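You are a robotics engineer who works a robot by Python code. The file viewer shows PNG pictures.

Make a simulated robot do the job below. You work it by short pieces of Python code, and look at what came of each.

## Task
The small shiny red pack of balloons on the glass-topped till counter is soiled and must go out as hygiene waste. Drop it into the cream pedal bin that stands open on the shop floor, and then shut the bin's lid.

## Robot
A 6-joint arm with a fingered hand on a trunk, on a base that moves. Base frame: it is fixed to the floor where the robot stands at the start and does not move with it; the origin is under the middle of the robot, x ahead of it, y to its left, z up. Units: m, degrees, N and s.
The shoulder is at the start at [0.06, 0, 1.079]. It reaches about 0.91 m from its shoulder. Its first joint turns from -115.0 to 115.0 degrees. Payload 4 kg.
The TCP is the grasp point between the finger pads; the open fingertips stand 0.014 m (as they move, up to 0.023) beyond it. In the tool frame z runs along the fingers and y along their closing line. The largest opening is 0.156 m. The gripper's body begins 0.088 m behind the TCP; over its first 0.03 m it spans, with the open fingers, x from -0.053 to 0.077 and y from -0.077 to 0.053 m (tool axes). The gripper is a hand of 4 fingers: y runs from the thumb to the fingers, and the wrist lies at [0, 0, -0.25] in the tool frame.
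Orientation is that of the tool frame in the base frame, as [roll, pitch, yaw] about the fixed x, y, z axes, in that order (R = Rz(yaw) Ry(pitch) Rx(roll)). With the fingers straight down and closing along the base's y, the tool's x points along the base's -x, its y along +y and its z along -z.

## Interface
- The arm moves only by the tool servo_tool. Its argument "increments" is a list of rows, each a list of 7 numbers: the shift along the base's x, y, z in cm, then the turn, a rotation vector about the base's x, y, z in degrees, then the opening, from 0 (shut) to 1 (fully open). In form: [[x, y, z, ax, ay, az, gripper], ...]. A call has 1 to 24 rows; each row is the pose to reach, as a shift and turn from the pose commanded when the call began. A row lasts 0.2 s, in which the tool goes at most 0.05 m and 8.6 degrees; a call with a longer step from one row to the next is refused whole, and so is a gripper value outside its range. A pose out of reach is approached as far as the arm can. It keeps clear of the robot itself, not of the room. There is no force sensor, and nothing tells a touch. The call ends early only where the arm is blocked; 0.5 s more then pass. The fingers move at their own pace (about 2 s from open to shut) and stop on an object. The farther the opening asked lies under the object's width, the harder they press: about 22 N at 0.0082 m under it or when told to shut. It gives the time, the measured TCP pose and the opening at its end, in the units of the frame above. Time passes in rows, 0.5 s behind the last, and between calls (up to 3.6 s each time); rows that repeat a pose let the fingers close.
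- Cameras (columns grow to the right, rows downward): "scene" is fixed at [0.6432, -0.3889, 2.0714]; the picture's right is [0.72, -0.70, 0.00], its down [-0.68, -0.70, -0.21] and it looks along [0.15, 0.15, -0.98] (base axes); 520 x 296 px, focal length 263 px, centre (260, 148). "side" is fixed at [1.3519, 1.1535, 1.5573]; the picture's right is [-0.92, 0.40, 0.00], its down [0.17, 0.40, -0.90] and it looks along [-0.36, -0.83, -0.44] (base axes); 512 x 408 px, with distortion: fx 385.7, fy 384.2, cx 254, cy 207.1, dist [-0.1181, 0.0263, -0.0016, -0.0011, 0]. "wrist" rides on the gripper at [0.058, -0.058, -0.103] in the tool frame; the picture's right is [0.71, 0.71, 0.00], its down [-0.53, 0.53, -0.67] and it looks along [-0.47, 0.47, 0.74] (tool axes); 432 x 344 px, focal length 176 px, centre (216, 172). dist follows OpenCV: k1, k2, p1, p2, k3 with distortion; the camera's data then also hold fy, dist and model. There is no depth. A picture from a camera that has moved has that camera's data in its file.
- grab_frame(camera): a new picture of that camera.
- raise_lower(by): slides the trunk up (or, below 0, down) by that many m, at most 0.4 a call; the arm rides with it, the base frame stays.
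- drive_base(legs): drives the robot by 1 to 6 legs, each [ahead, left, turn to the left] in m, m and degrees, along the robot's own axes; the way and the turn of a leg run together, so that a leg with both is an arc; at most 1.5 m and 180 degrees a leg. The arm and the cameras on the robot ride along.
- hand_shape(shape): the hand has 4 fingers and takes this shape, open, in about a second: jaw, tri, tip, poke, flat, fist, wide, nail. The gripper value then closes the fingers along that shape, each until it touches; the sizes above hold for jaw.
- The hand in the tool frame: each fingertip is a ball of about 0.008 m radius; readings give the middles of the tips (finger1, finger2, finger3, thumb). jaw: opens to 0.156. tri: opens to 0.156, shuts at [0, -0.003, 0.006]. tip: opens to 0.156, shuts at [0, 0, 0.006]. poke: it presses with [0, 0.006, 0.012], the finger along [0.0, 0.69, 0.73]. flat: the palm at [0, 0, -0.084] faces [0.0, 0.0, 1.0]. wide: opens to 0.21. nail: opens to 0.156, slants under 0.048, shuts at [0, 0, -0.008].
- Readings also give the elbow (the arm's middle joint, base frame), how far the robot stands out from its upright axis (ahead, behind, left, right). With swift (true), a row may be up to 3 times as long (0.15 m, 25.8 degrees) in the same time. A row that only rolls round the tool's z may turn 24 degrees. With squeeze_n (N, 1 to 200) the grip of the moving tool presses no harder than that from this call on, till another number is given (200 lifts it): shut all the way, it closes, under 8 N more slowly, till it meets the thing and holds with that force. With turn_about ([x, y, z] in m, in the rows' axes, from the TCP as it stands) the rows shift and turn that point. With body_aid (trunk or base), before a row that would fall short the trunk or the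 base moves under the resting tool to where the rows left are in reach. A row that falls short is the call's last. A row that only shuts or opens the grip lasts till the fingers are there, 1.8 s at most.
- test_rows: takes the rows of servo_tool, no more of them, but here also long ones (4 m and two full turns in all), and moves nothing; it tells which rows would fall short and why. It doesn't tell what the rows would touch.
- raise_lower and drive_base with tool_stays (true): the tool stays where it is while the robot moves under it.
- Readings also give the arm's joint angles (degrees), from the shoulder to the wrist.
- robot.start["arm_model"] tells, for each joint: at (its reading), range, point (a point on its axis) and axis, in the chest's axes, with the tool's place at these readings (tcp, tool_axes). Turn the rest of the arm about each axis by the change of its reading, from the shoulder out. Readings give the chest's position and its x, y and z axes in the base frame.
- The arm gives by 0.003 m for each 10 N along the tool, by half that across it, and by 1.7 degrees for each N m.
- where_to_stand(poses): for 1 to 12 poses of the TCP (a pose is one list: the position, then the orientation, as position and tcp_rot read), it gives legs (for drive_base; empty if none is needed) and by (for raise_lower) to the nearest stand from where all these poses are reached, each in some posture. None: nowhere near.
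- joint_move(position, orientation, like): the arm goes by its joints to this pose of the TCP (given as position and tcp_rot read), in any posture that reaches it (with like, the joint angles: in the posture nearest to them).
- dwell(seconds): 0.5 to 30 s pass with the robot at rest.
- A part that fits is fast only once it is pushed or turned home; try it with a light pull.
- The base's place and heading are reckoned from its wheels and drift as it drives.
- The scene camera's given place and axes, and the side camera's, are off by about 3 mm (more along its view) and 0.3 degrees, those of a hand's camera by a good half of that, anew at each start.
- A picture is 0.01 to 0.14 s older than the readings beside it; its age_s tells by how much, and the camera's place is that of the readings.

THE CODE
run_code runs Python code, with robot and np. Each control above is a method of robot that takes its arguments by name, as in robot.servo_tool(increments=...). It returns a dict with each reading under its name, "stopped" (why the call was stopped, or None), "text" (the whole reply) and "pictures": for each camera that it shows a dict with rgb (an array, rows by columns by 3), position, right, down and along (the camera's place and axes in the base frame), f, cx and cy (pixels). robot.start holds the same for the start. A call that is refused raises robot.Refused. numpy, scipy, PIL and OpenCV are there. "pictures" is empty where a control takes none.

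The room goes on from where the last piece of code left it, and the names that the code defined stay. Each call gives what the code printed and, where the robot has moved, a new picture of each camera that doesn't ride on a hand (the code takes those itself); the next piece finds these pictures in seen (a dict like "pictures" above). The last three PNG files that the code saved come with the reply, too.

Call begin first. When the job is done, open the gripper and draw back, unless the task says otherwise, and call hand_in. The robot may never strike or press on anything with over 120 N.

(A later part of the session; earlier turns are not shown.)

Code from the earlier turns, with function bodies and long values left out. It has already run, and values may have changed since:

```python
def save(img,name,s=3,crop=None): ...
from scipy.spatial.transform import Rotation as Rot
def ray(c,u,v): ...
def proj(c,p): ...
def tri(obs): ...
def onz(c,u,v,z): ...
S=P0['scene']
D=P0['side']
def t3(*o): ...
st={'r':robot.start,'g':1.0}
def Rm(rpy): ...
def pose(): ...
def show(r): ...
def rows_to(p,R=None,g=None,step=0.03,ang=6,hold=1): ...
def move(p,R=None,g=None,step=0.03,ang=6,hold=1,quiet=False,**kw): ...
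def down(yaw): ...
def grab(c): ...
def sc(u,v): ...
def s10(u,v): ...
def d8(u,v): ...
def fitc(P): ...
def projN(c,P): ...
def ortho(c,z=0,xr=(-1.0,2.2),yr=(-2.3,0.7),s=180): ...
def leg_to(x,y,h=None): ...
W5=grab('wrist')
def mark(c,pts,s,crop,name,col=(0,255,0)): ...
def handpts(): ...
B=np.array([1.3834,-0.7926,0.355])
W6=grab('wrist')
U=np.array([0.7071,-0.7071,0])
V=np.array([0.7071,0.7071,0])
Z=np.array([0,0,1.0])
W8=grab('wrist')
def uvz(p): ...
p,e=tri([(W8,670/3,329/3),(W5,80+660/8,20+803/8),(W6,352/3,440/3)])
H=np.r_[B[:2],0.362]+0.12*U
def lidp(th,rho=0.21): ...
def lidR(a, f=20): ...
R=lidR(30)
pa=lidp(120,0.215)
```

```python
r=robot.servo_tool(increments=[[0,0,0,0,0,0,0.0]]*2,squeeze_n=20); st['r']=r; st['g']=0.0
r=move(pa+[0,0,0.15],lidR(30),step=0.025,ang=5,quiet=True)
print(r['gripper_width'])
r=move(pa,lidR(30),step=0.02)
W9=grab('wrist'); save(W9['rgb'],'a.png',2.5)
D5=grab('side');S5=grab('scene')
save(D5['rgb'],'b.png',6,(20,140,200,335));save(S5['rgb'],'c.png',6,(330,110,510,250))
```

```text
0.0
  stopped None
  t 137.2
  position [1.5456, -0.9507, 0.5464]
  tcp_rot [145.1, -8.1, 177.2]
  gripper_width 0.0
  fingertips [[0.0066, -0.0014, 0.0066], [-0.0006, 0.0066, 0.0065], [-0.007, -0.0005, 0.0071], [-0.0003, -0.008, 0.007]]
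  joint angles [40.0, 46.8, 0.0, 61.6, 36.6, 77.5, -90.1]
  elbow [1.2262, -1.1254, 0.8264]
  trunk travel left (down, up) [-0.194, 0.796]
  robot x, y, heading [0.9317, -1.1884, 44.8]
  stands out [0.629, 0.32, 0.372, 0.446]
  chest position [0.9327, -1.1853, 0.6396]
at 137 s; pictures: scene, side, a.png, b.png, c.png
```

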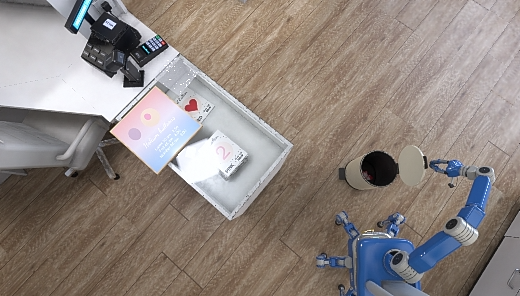

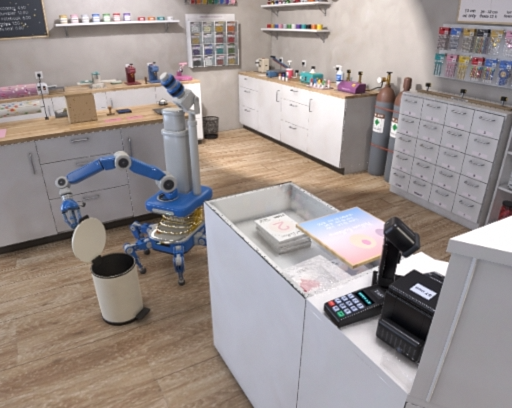

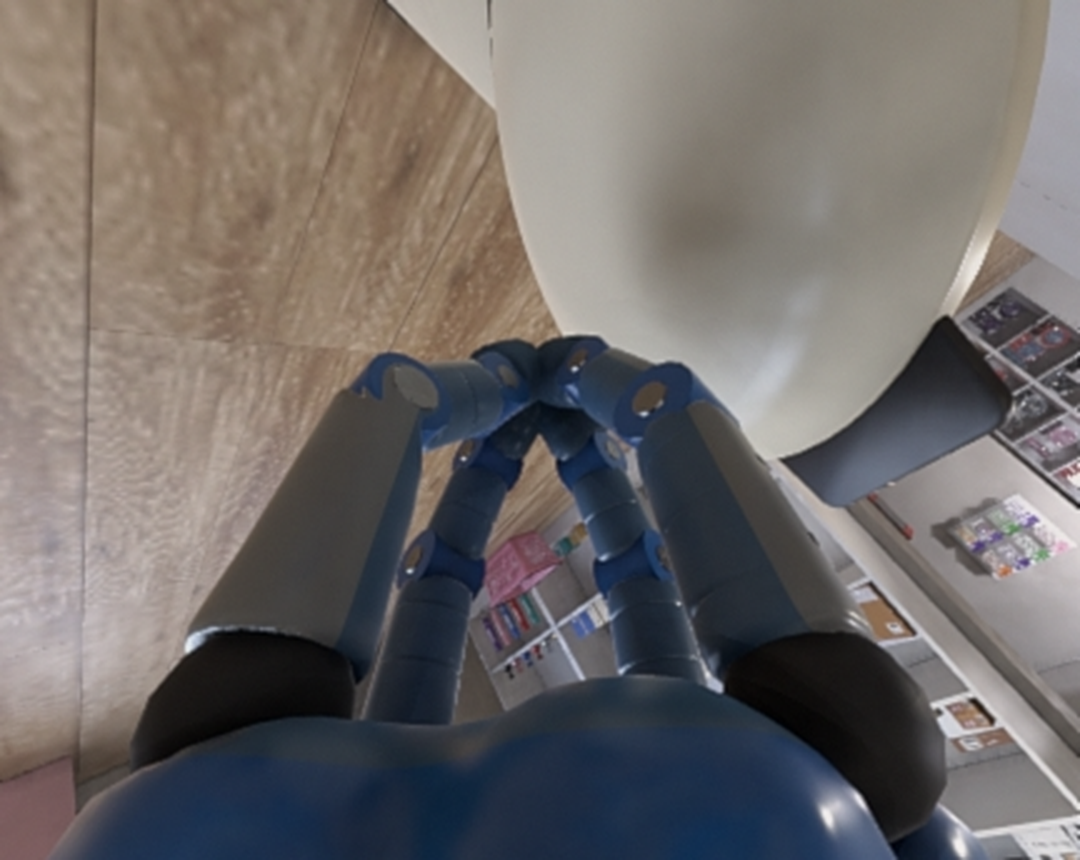

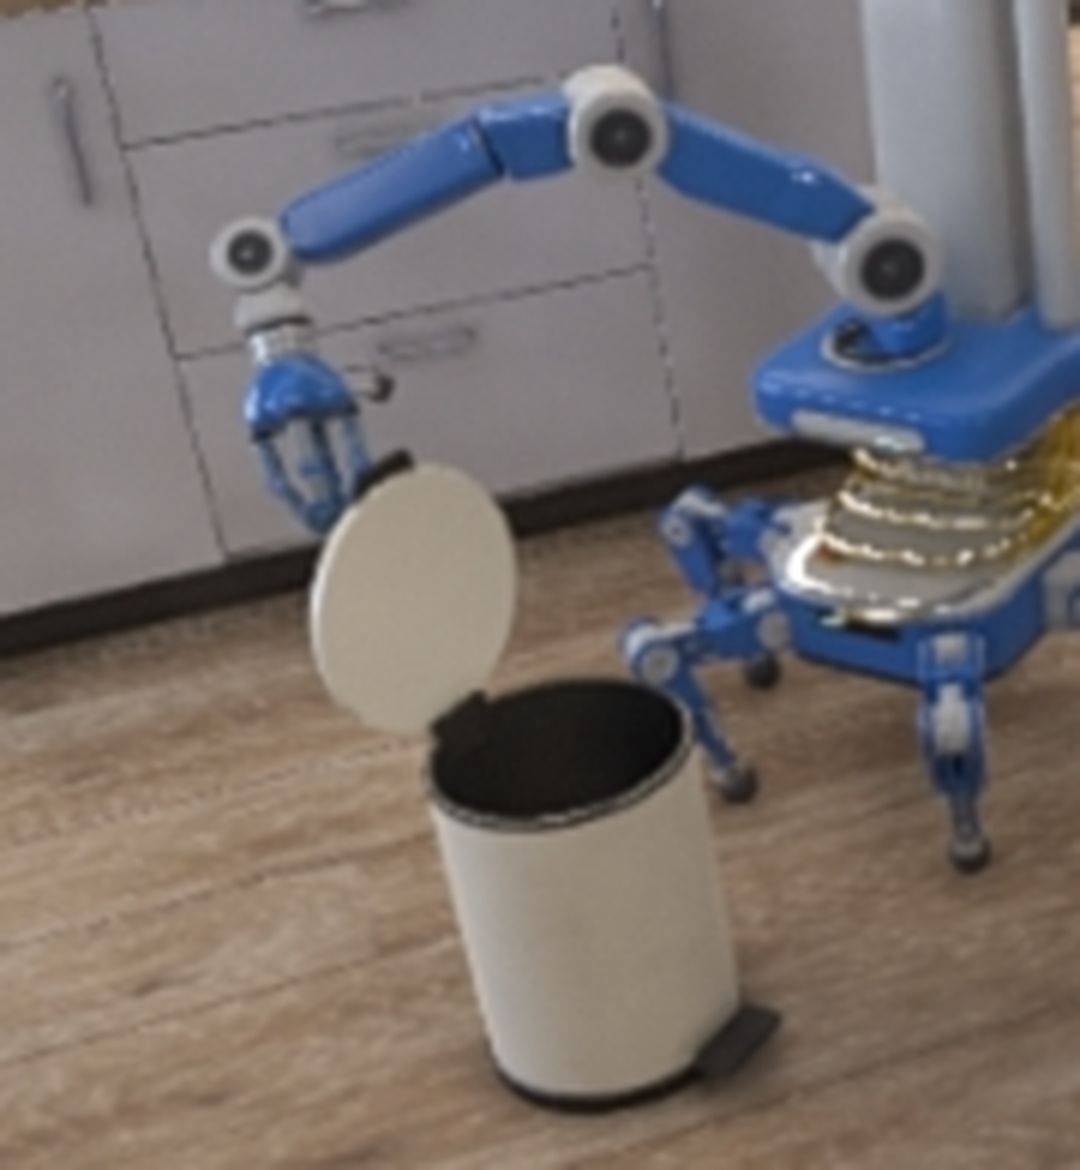

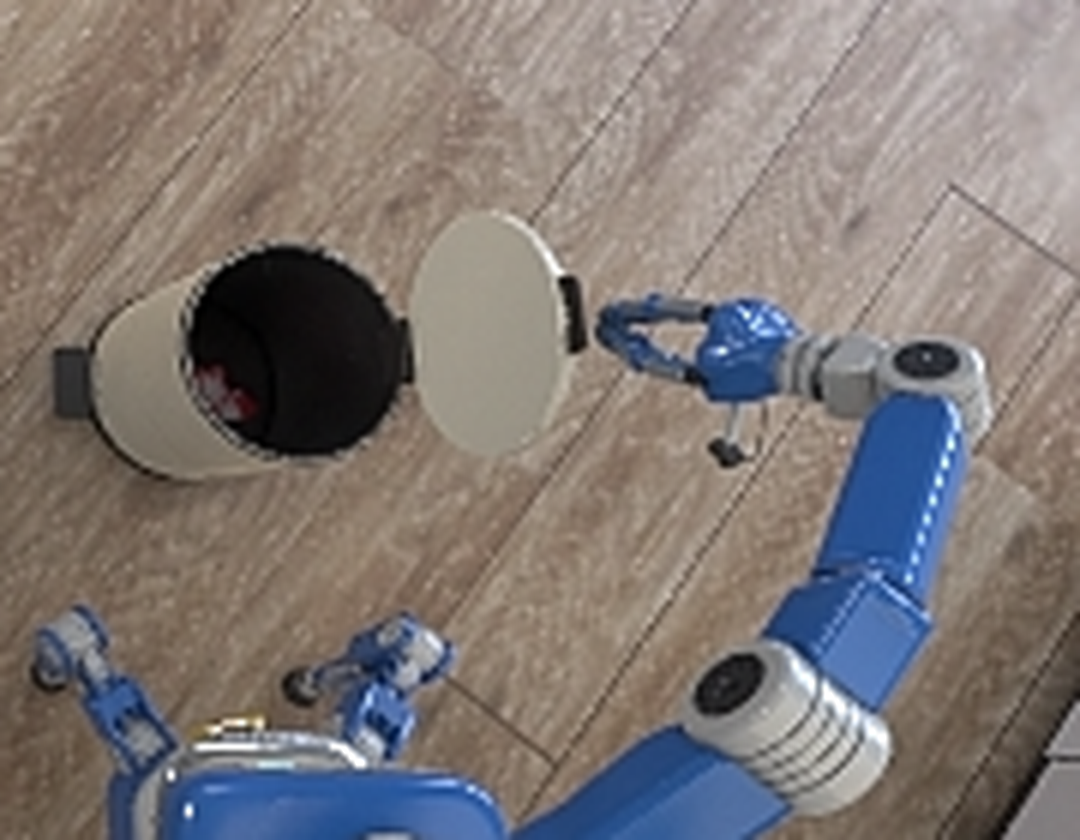

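```python
def path(poses,g=0.0):
    p0,R0=pose()
    rows=[[float(x) for x in list((p-p0)*100)+list((R*R0.inv()).as_rotvec(degrees=True))+[g]] for p,R in poses]
    r=robot.servo_tool(increments=rows+[rows[-1]]); st['r']=r; print(r['stopped'],uvz(np.array(r['position']))); return r
def look():
    W9=grab('wrist'); save(W9['rgb'],'a.png',2)
    D5=grab('side');S5=grab('scene')
    save(D5['rgb'],'b.png',6,(40,170,200,335));save(S5['rgb'],'c.png',6,(330,110,490,230))
r=path([(lidp(t,0.205),lidR(30)) for t in np.linspace(117,88,18)])
look()
```

```text
None [ 0.1128 -0.001   0.5693]
at 141 s; pictures: scene, side, a.png, b.png, c.png
```

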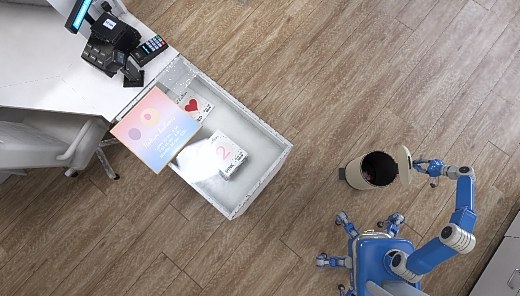

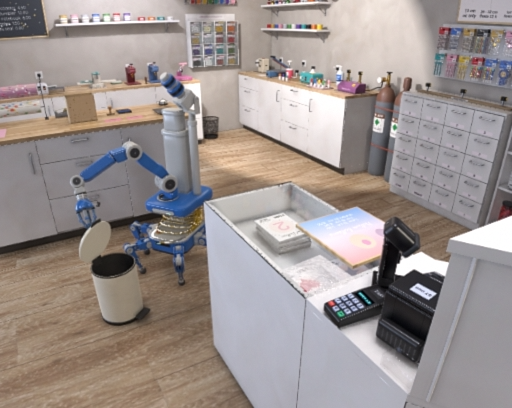

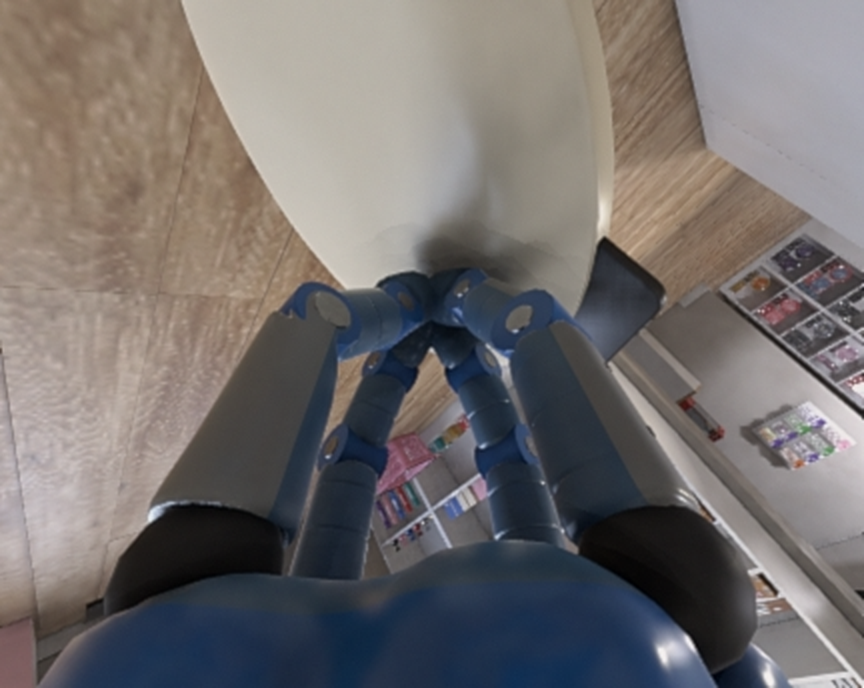

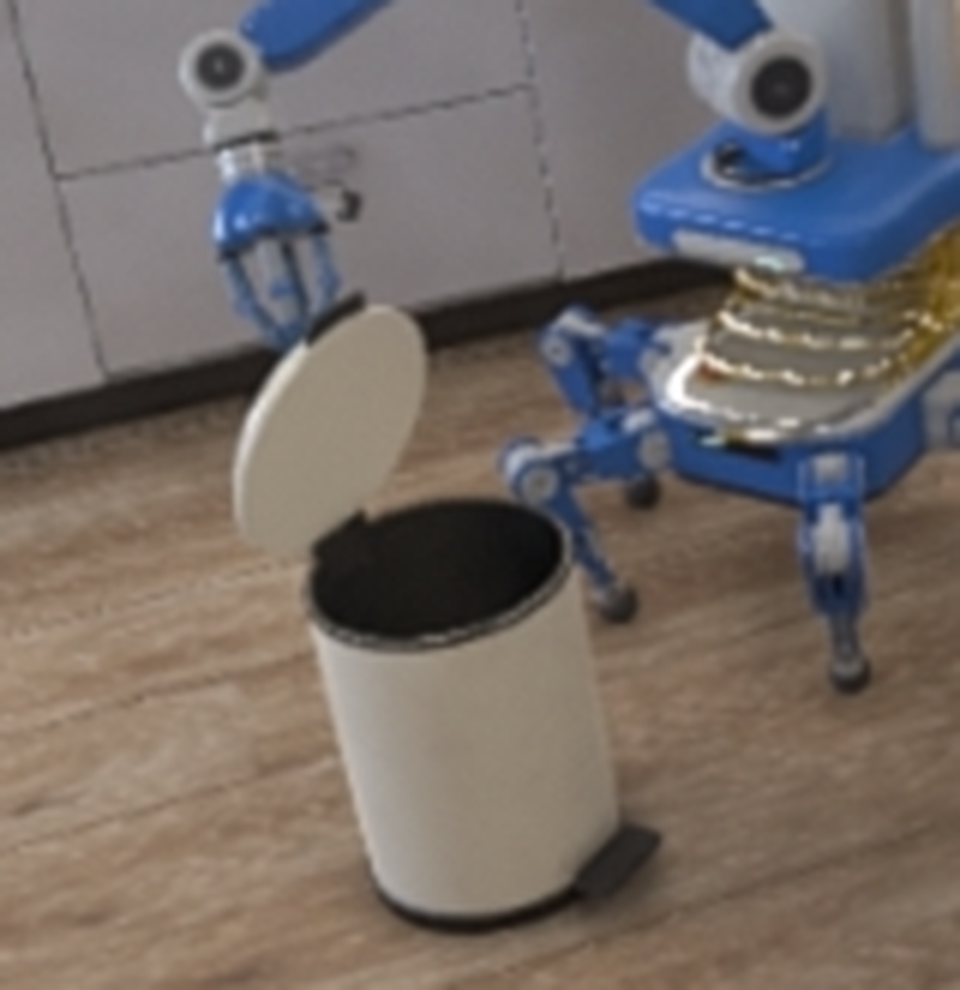

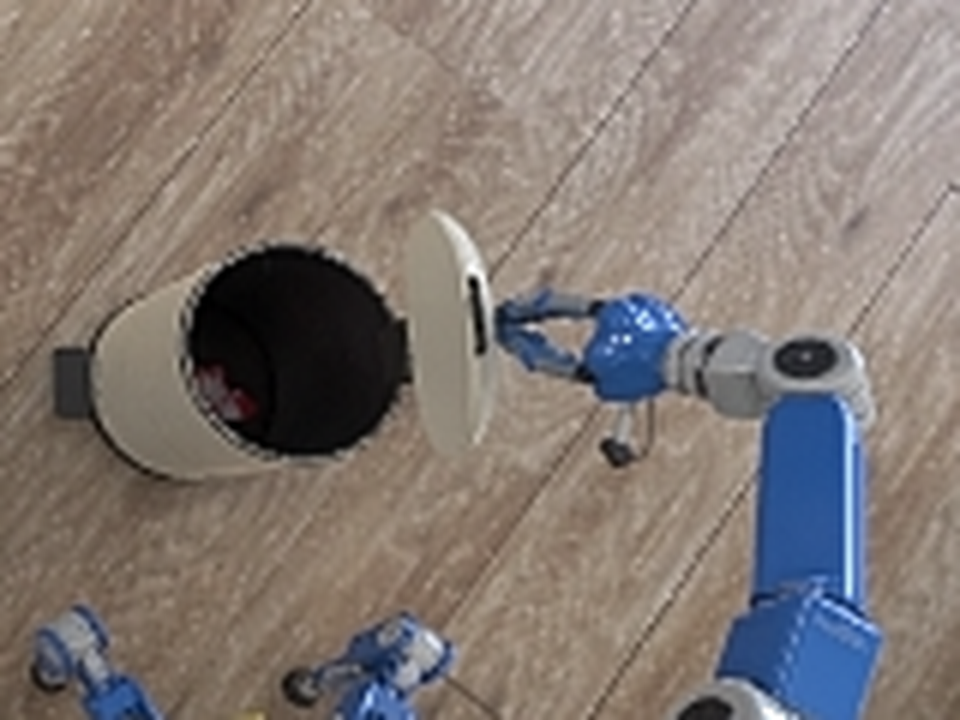

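```python
r=path([(lidp(t,0.205),lidR(a,f)) for t,a,f in zip(np.linspace(86,42,22),np.linspace(30,15,22),np.linspace(20,12,22))])
look()
```

```text
None [-0.0319  0.0012  0.4964]
at 146 s; pictures: scene, side, a.png, b.png, c.png
```

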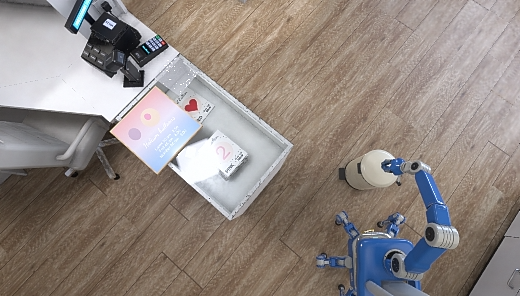

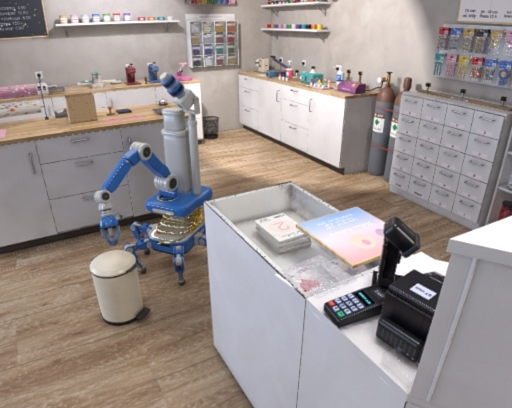

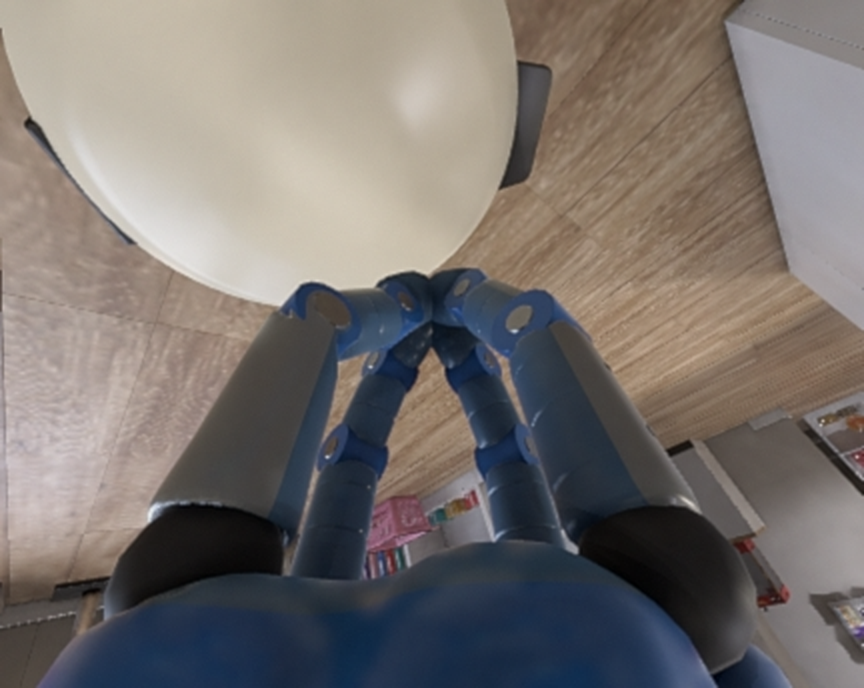

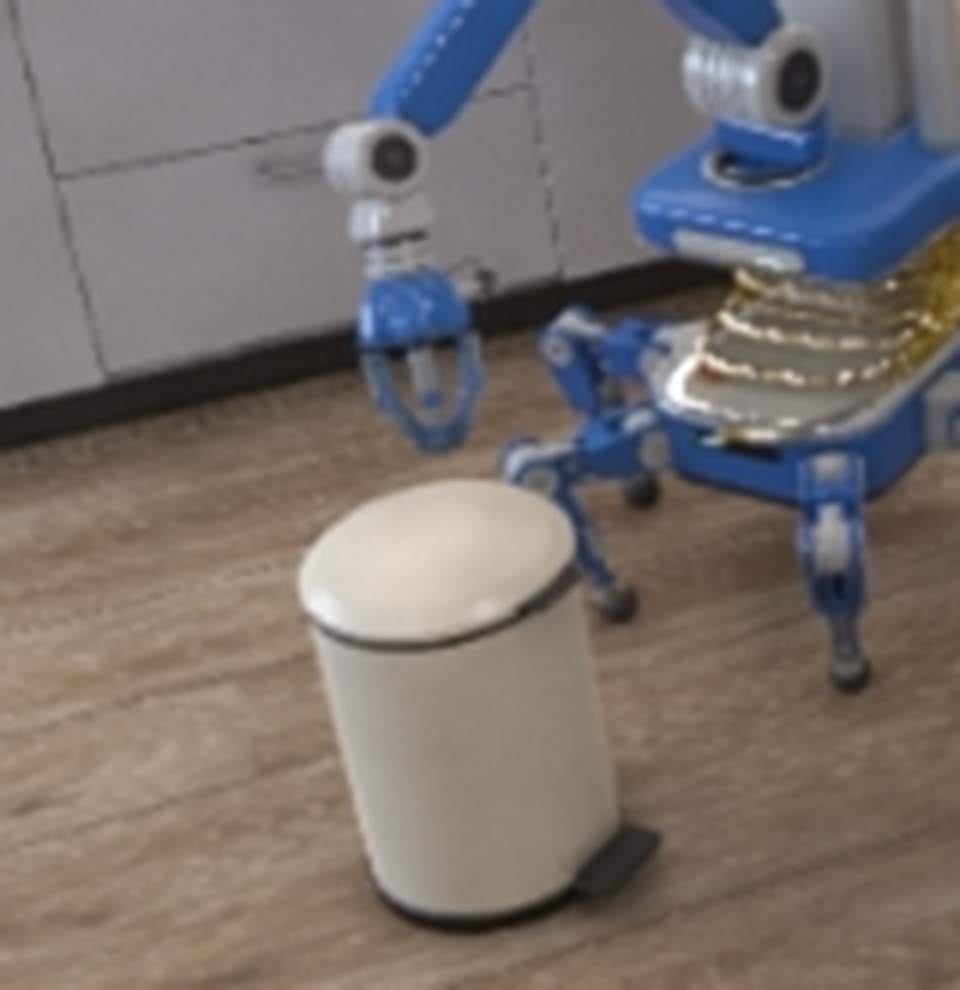

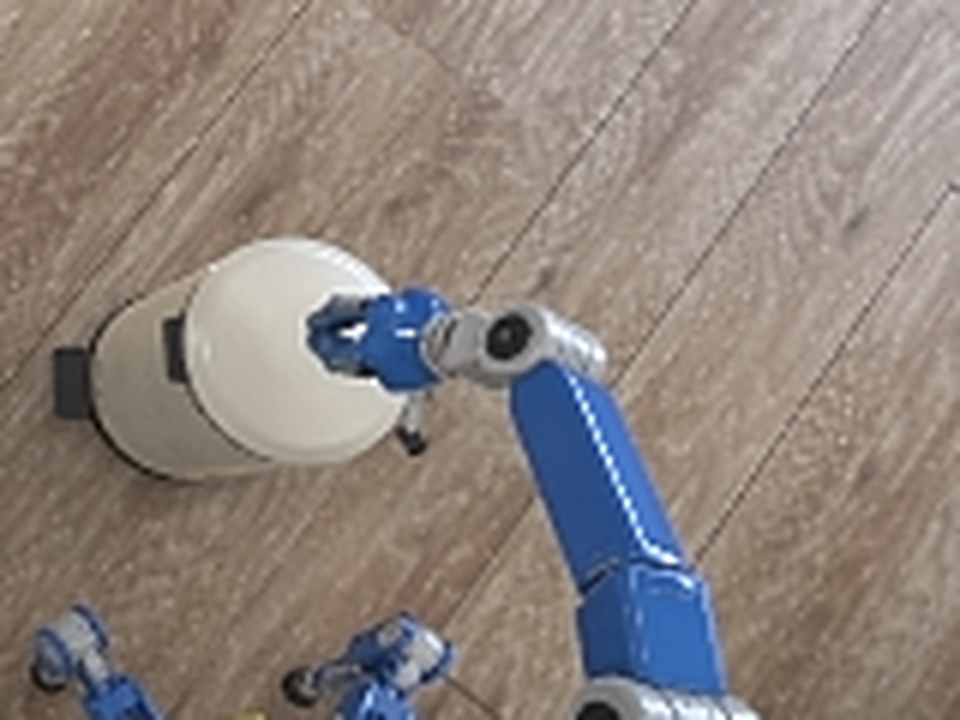

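```python
c0=np.r_[B[:2],0]
r=move(c0-0.05*U+0.58*Z,down(0),step=0.025,quiet=True)
r=move(c0-0.30*U-0.10*V+0.56*Z,down(-60),g=1.0,step=0.03,quiet=True)
r=move(c0-0.30*U-0.10*V+0.33*Z,down(-70),g=1.0,step=0.025)
W9=grab('wrist'); save(W9['rgb'],'a.png',3)
D5=grab('side');S5=grab('scene')
save(D5['rgb'],'b.png',8,(55,205,165,335))
```

```text
stopped None
  t 152.2
  position [1.1018, -0.6488, 0.3292]
  tcp_rot [-179.6, 0.5, 110.2]
  gripper_width 0.156
  fingertips [[0.0868, 0.0003, 0.007], [0.0001, 0.0863, 0.0062], [-0.0865, -0.0004, 0.0062], [-0.0006, -0.0867, 0.006]]
  joint angles [-31.0, 48.1, 0.0, 90.9, 0.1, 41.5, 55.3]
  elbow [1.0393, -0.8981, 0.8206]
  trunk travel left (down, up) [-0.194, 0.796]
  robot x, y, heading [0.9317, -1.1885, 44.8]
  stands out [0.587, 0.32, 0.371, 0.373]
  chest position [0.9328, -1.1853, 0.6396]
at 152 s; pictures: scene, side, a.png, b.png
```

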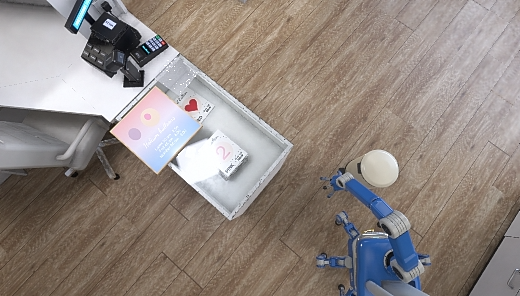

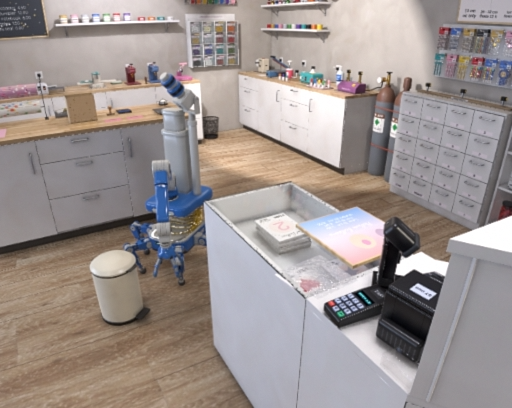

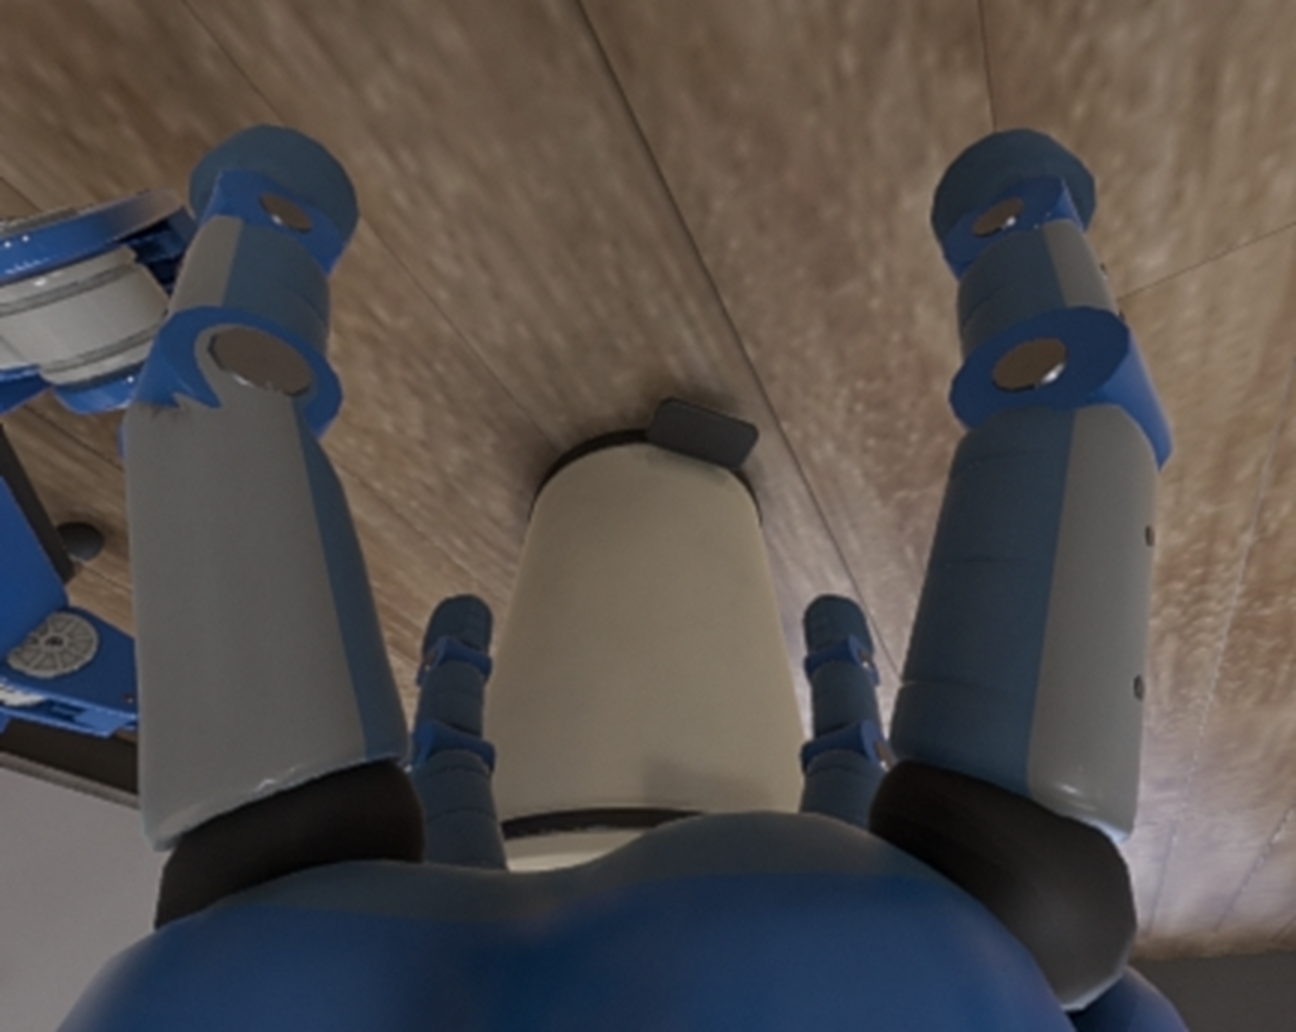

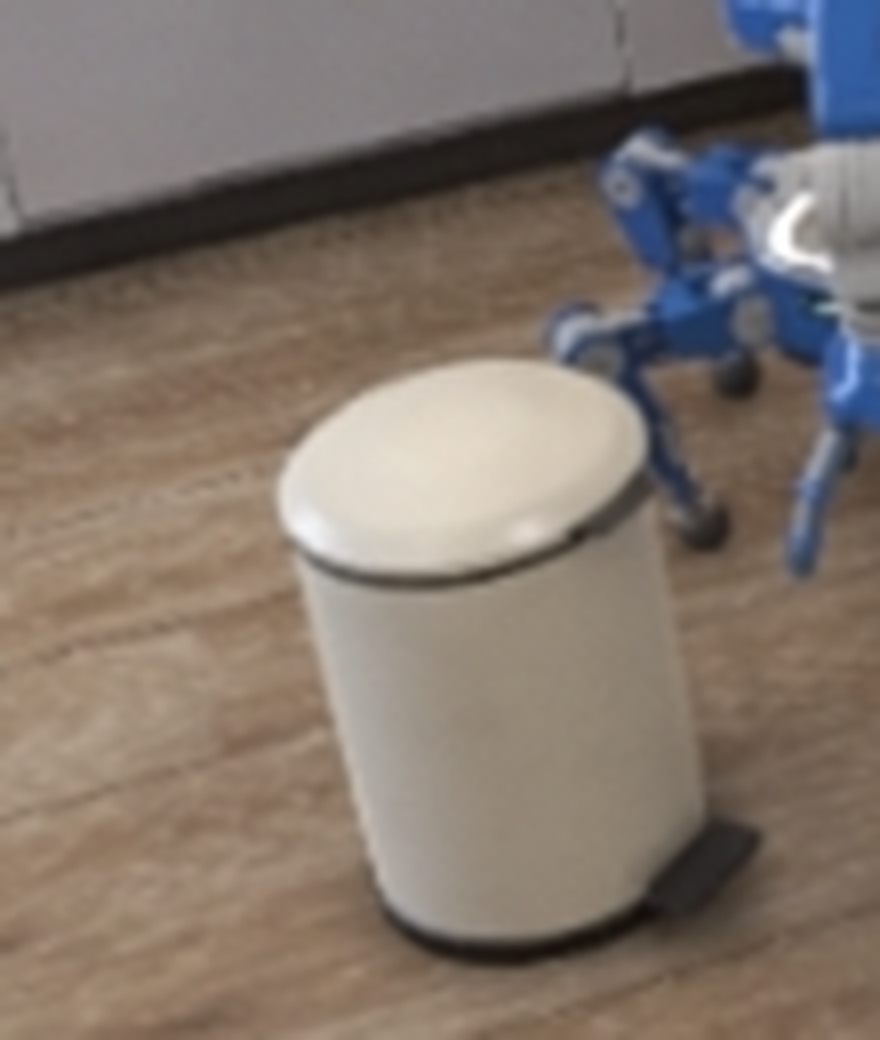

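```python
r=move(c0-0.30*U-0.10*V+0.43*Z,down(-70),step=0.025,quiet=True)
W9=grab('wrist'); save(W9['rgb'],'a.png',5,(120,150,320,300))
r=move(c0-0.25*U-0.14*V+0.72*Z,down(-30),step=0.03)
r=robot.dwell(seconds=2); st['r']=r
D5=grab('side');S5=grab('scene')
save(np.vstack([S['rgb'],S5['rgb']]),'b.png',2)
save(np.hstack([D['rgb'],D5['rgb']]),'c.png',1.6)
```

```text
stopped None
  t 156.6
  position [1.1074, -0.7126, 0.7215]
  tcp_rot [-179.7, 0.1, 149.9]
  gripper_width 0.156
  fingertips [[0.0868, 0.0003, 0.007], [0.0001, 0.0863, 0.0062], [-0.0865, -0.0004, 0.0062], [-0.0006, -0.0867, 0.006]]
  joint angles [-28.4, 12.3, 0.0, 77.8, 0.0, 90.2, 13.1]
  elbow [1.0072, -1.0476, 0.933]
  trunk travel left (down, up) [-0.194, 0.796]
  robot x, y, heading [0.9317, -1.1885, 44.8]
  stands out [0.55, 0.32, 0.371, 0.373]
  chest position [0.9328, -1.1852, 0.6396]
at 159 s; pictures: scene, side, a.png, b.png, c.png
```

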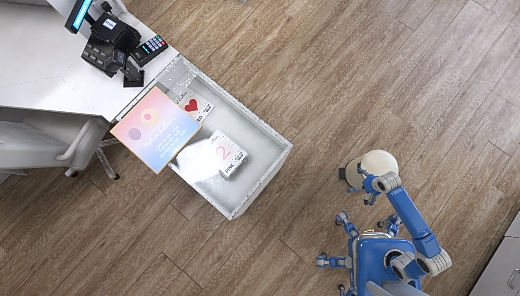

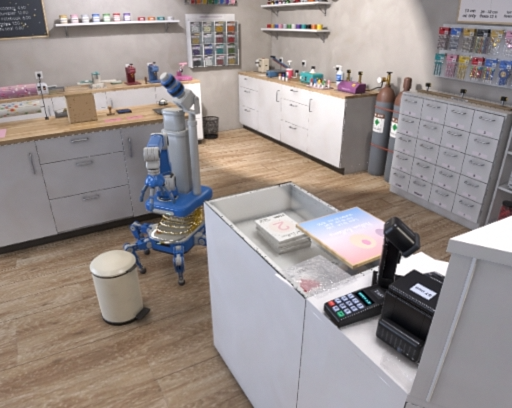

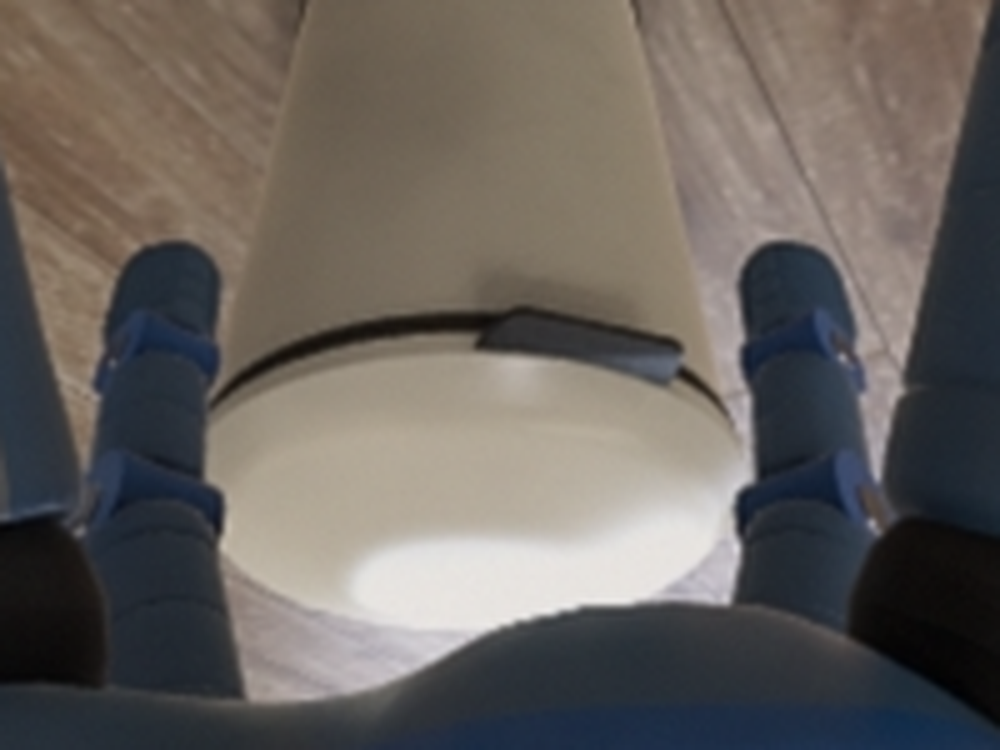

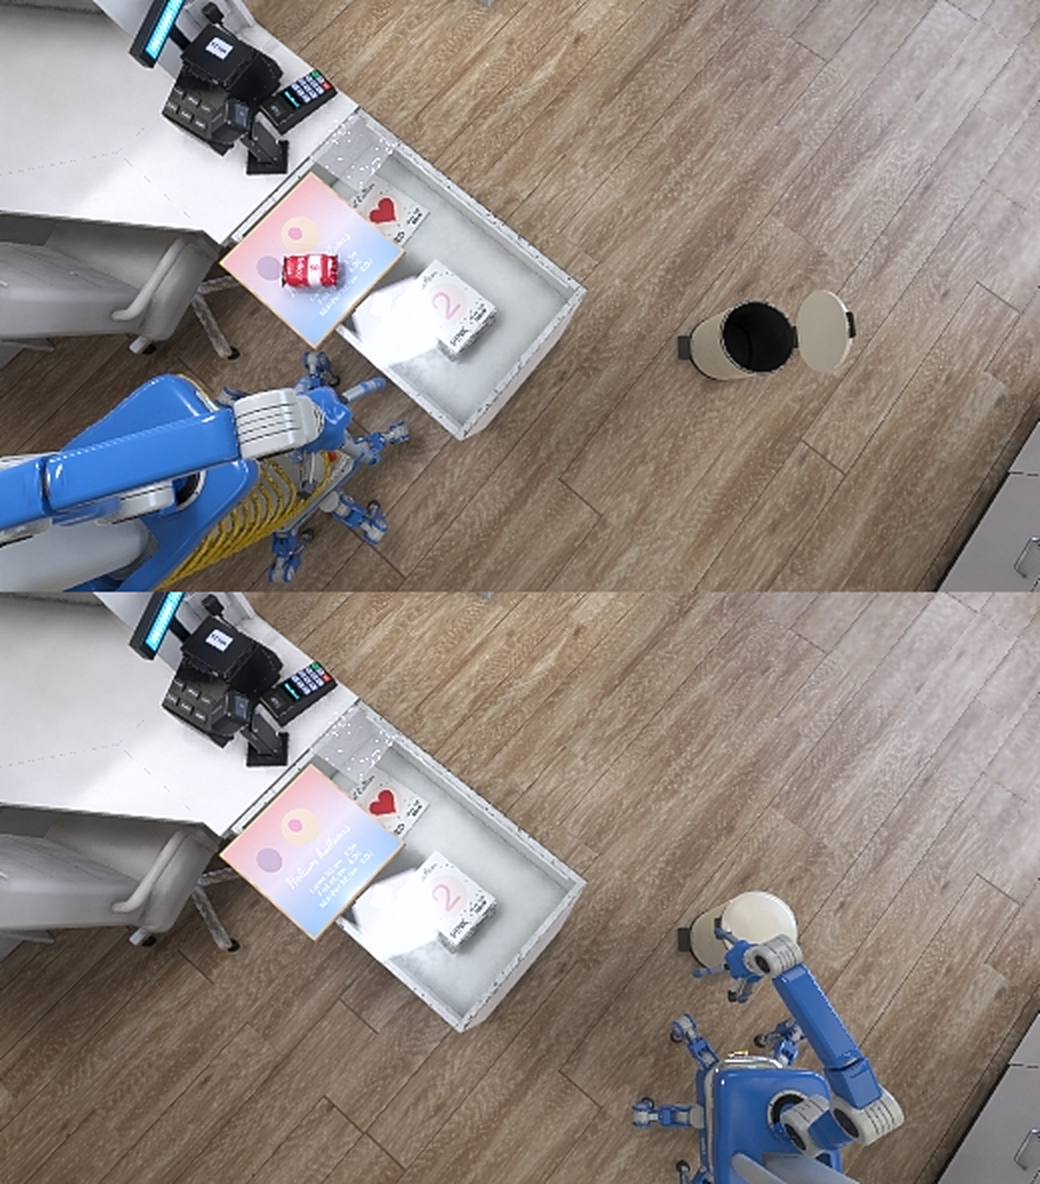

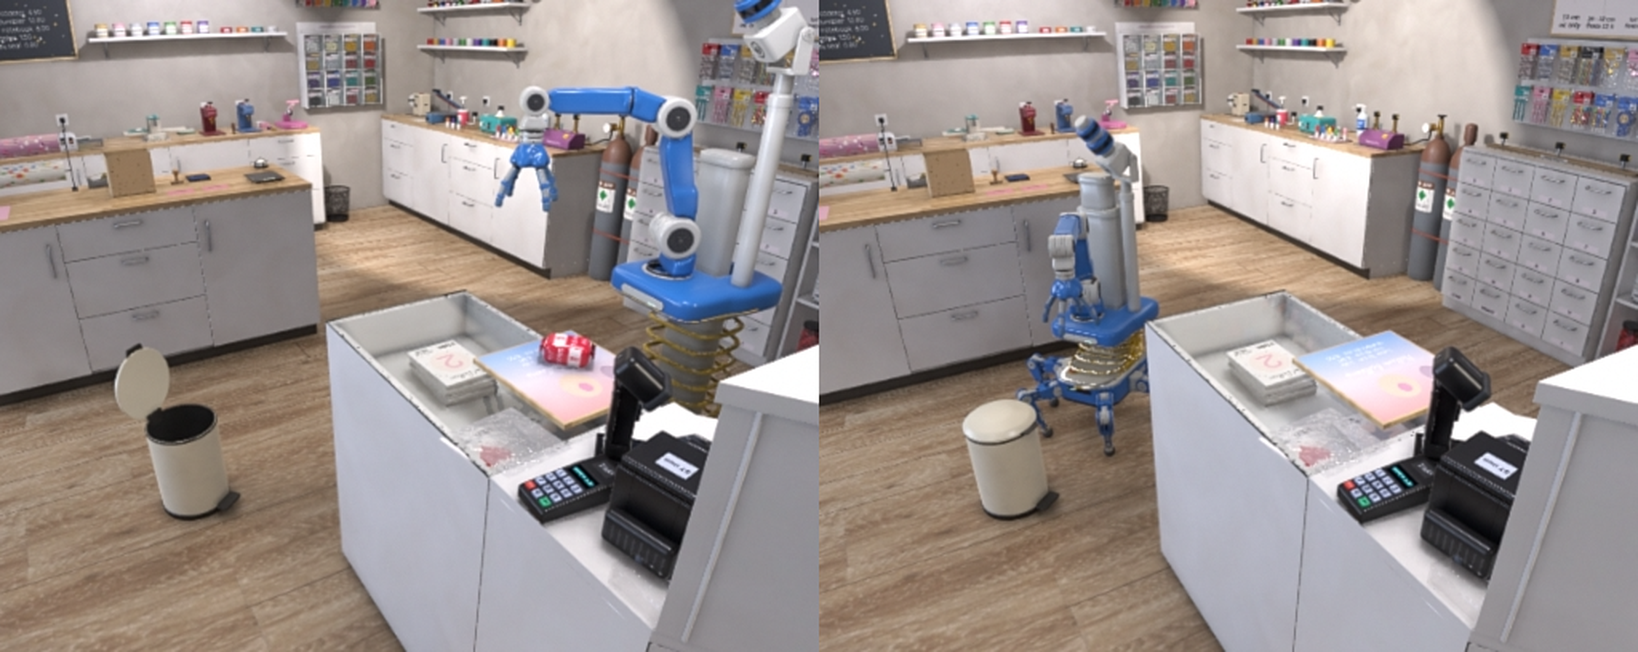

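Request:
hand_in()

```text
Handed in.
```

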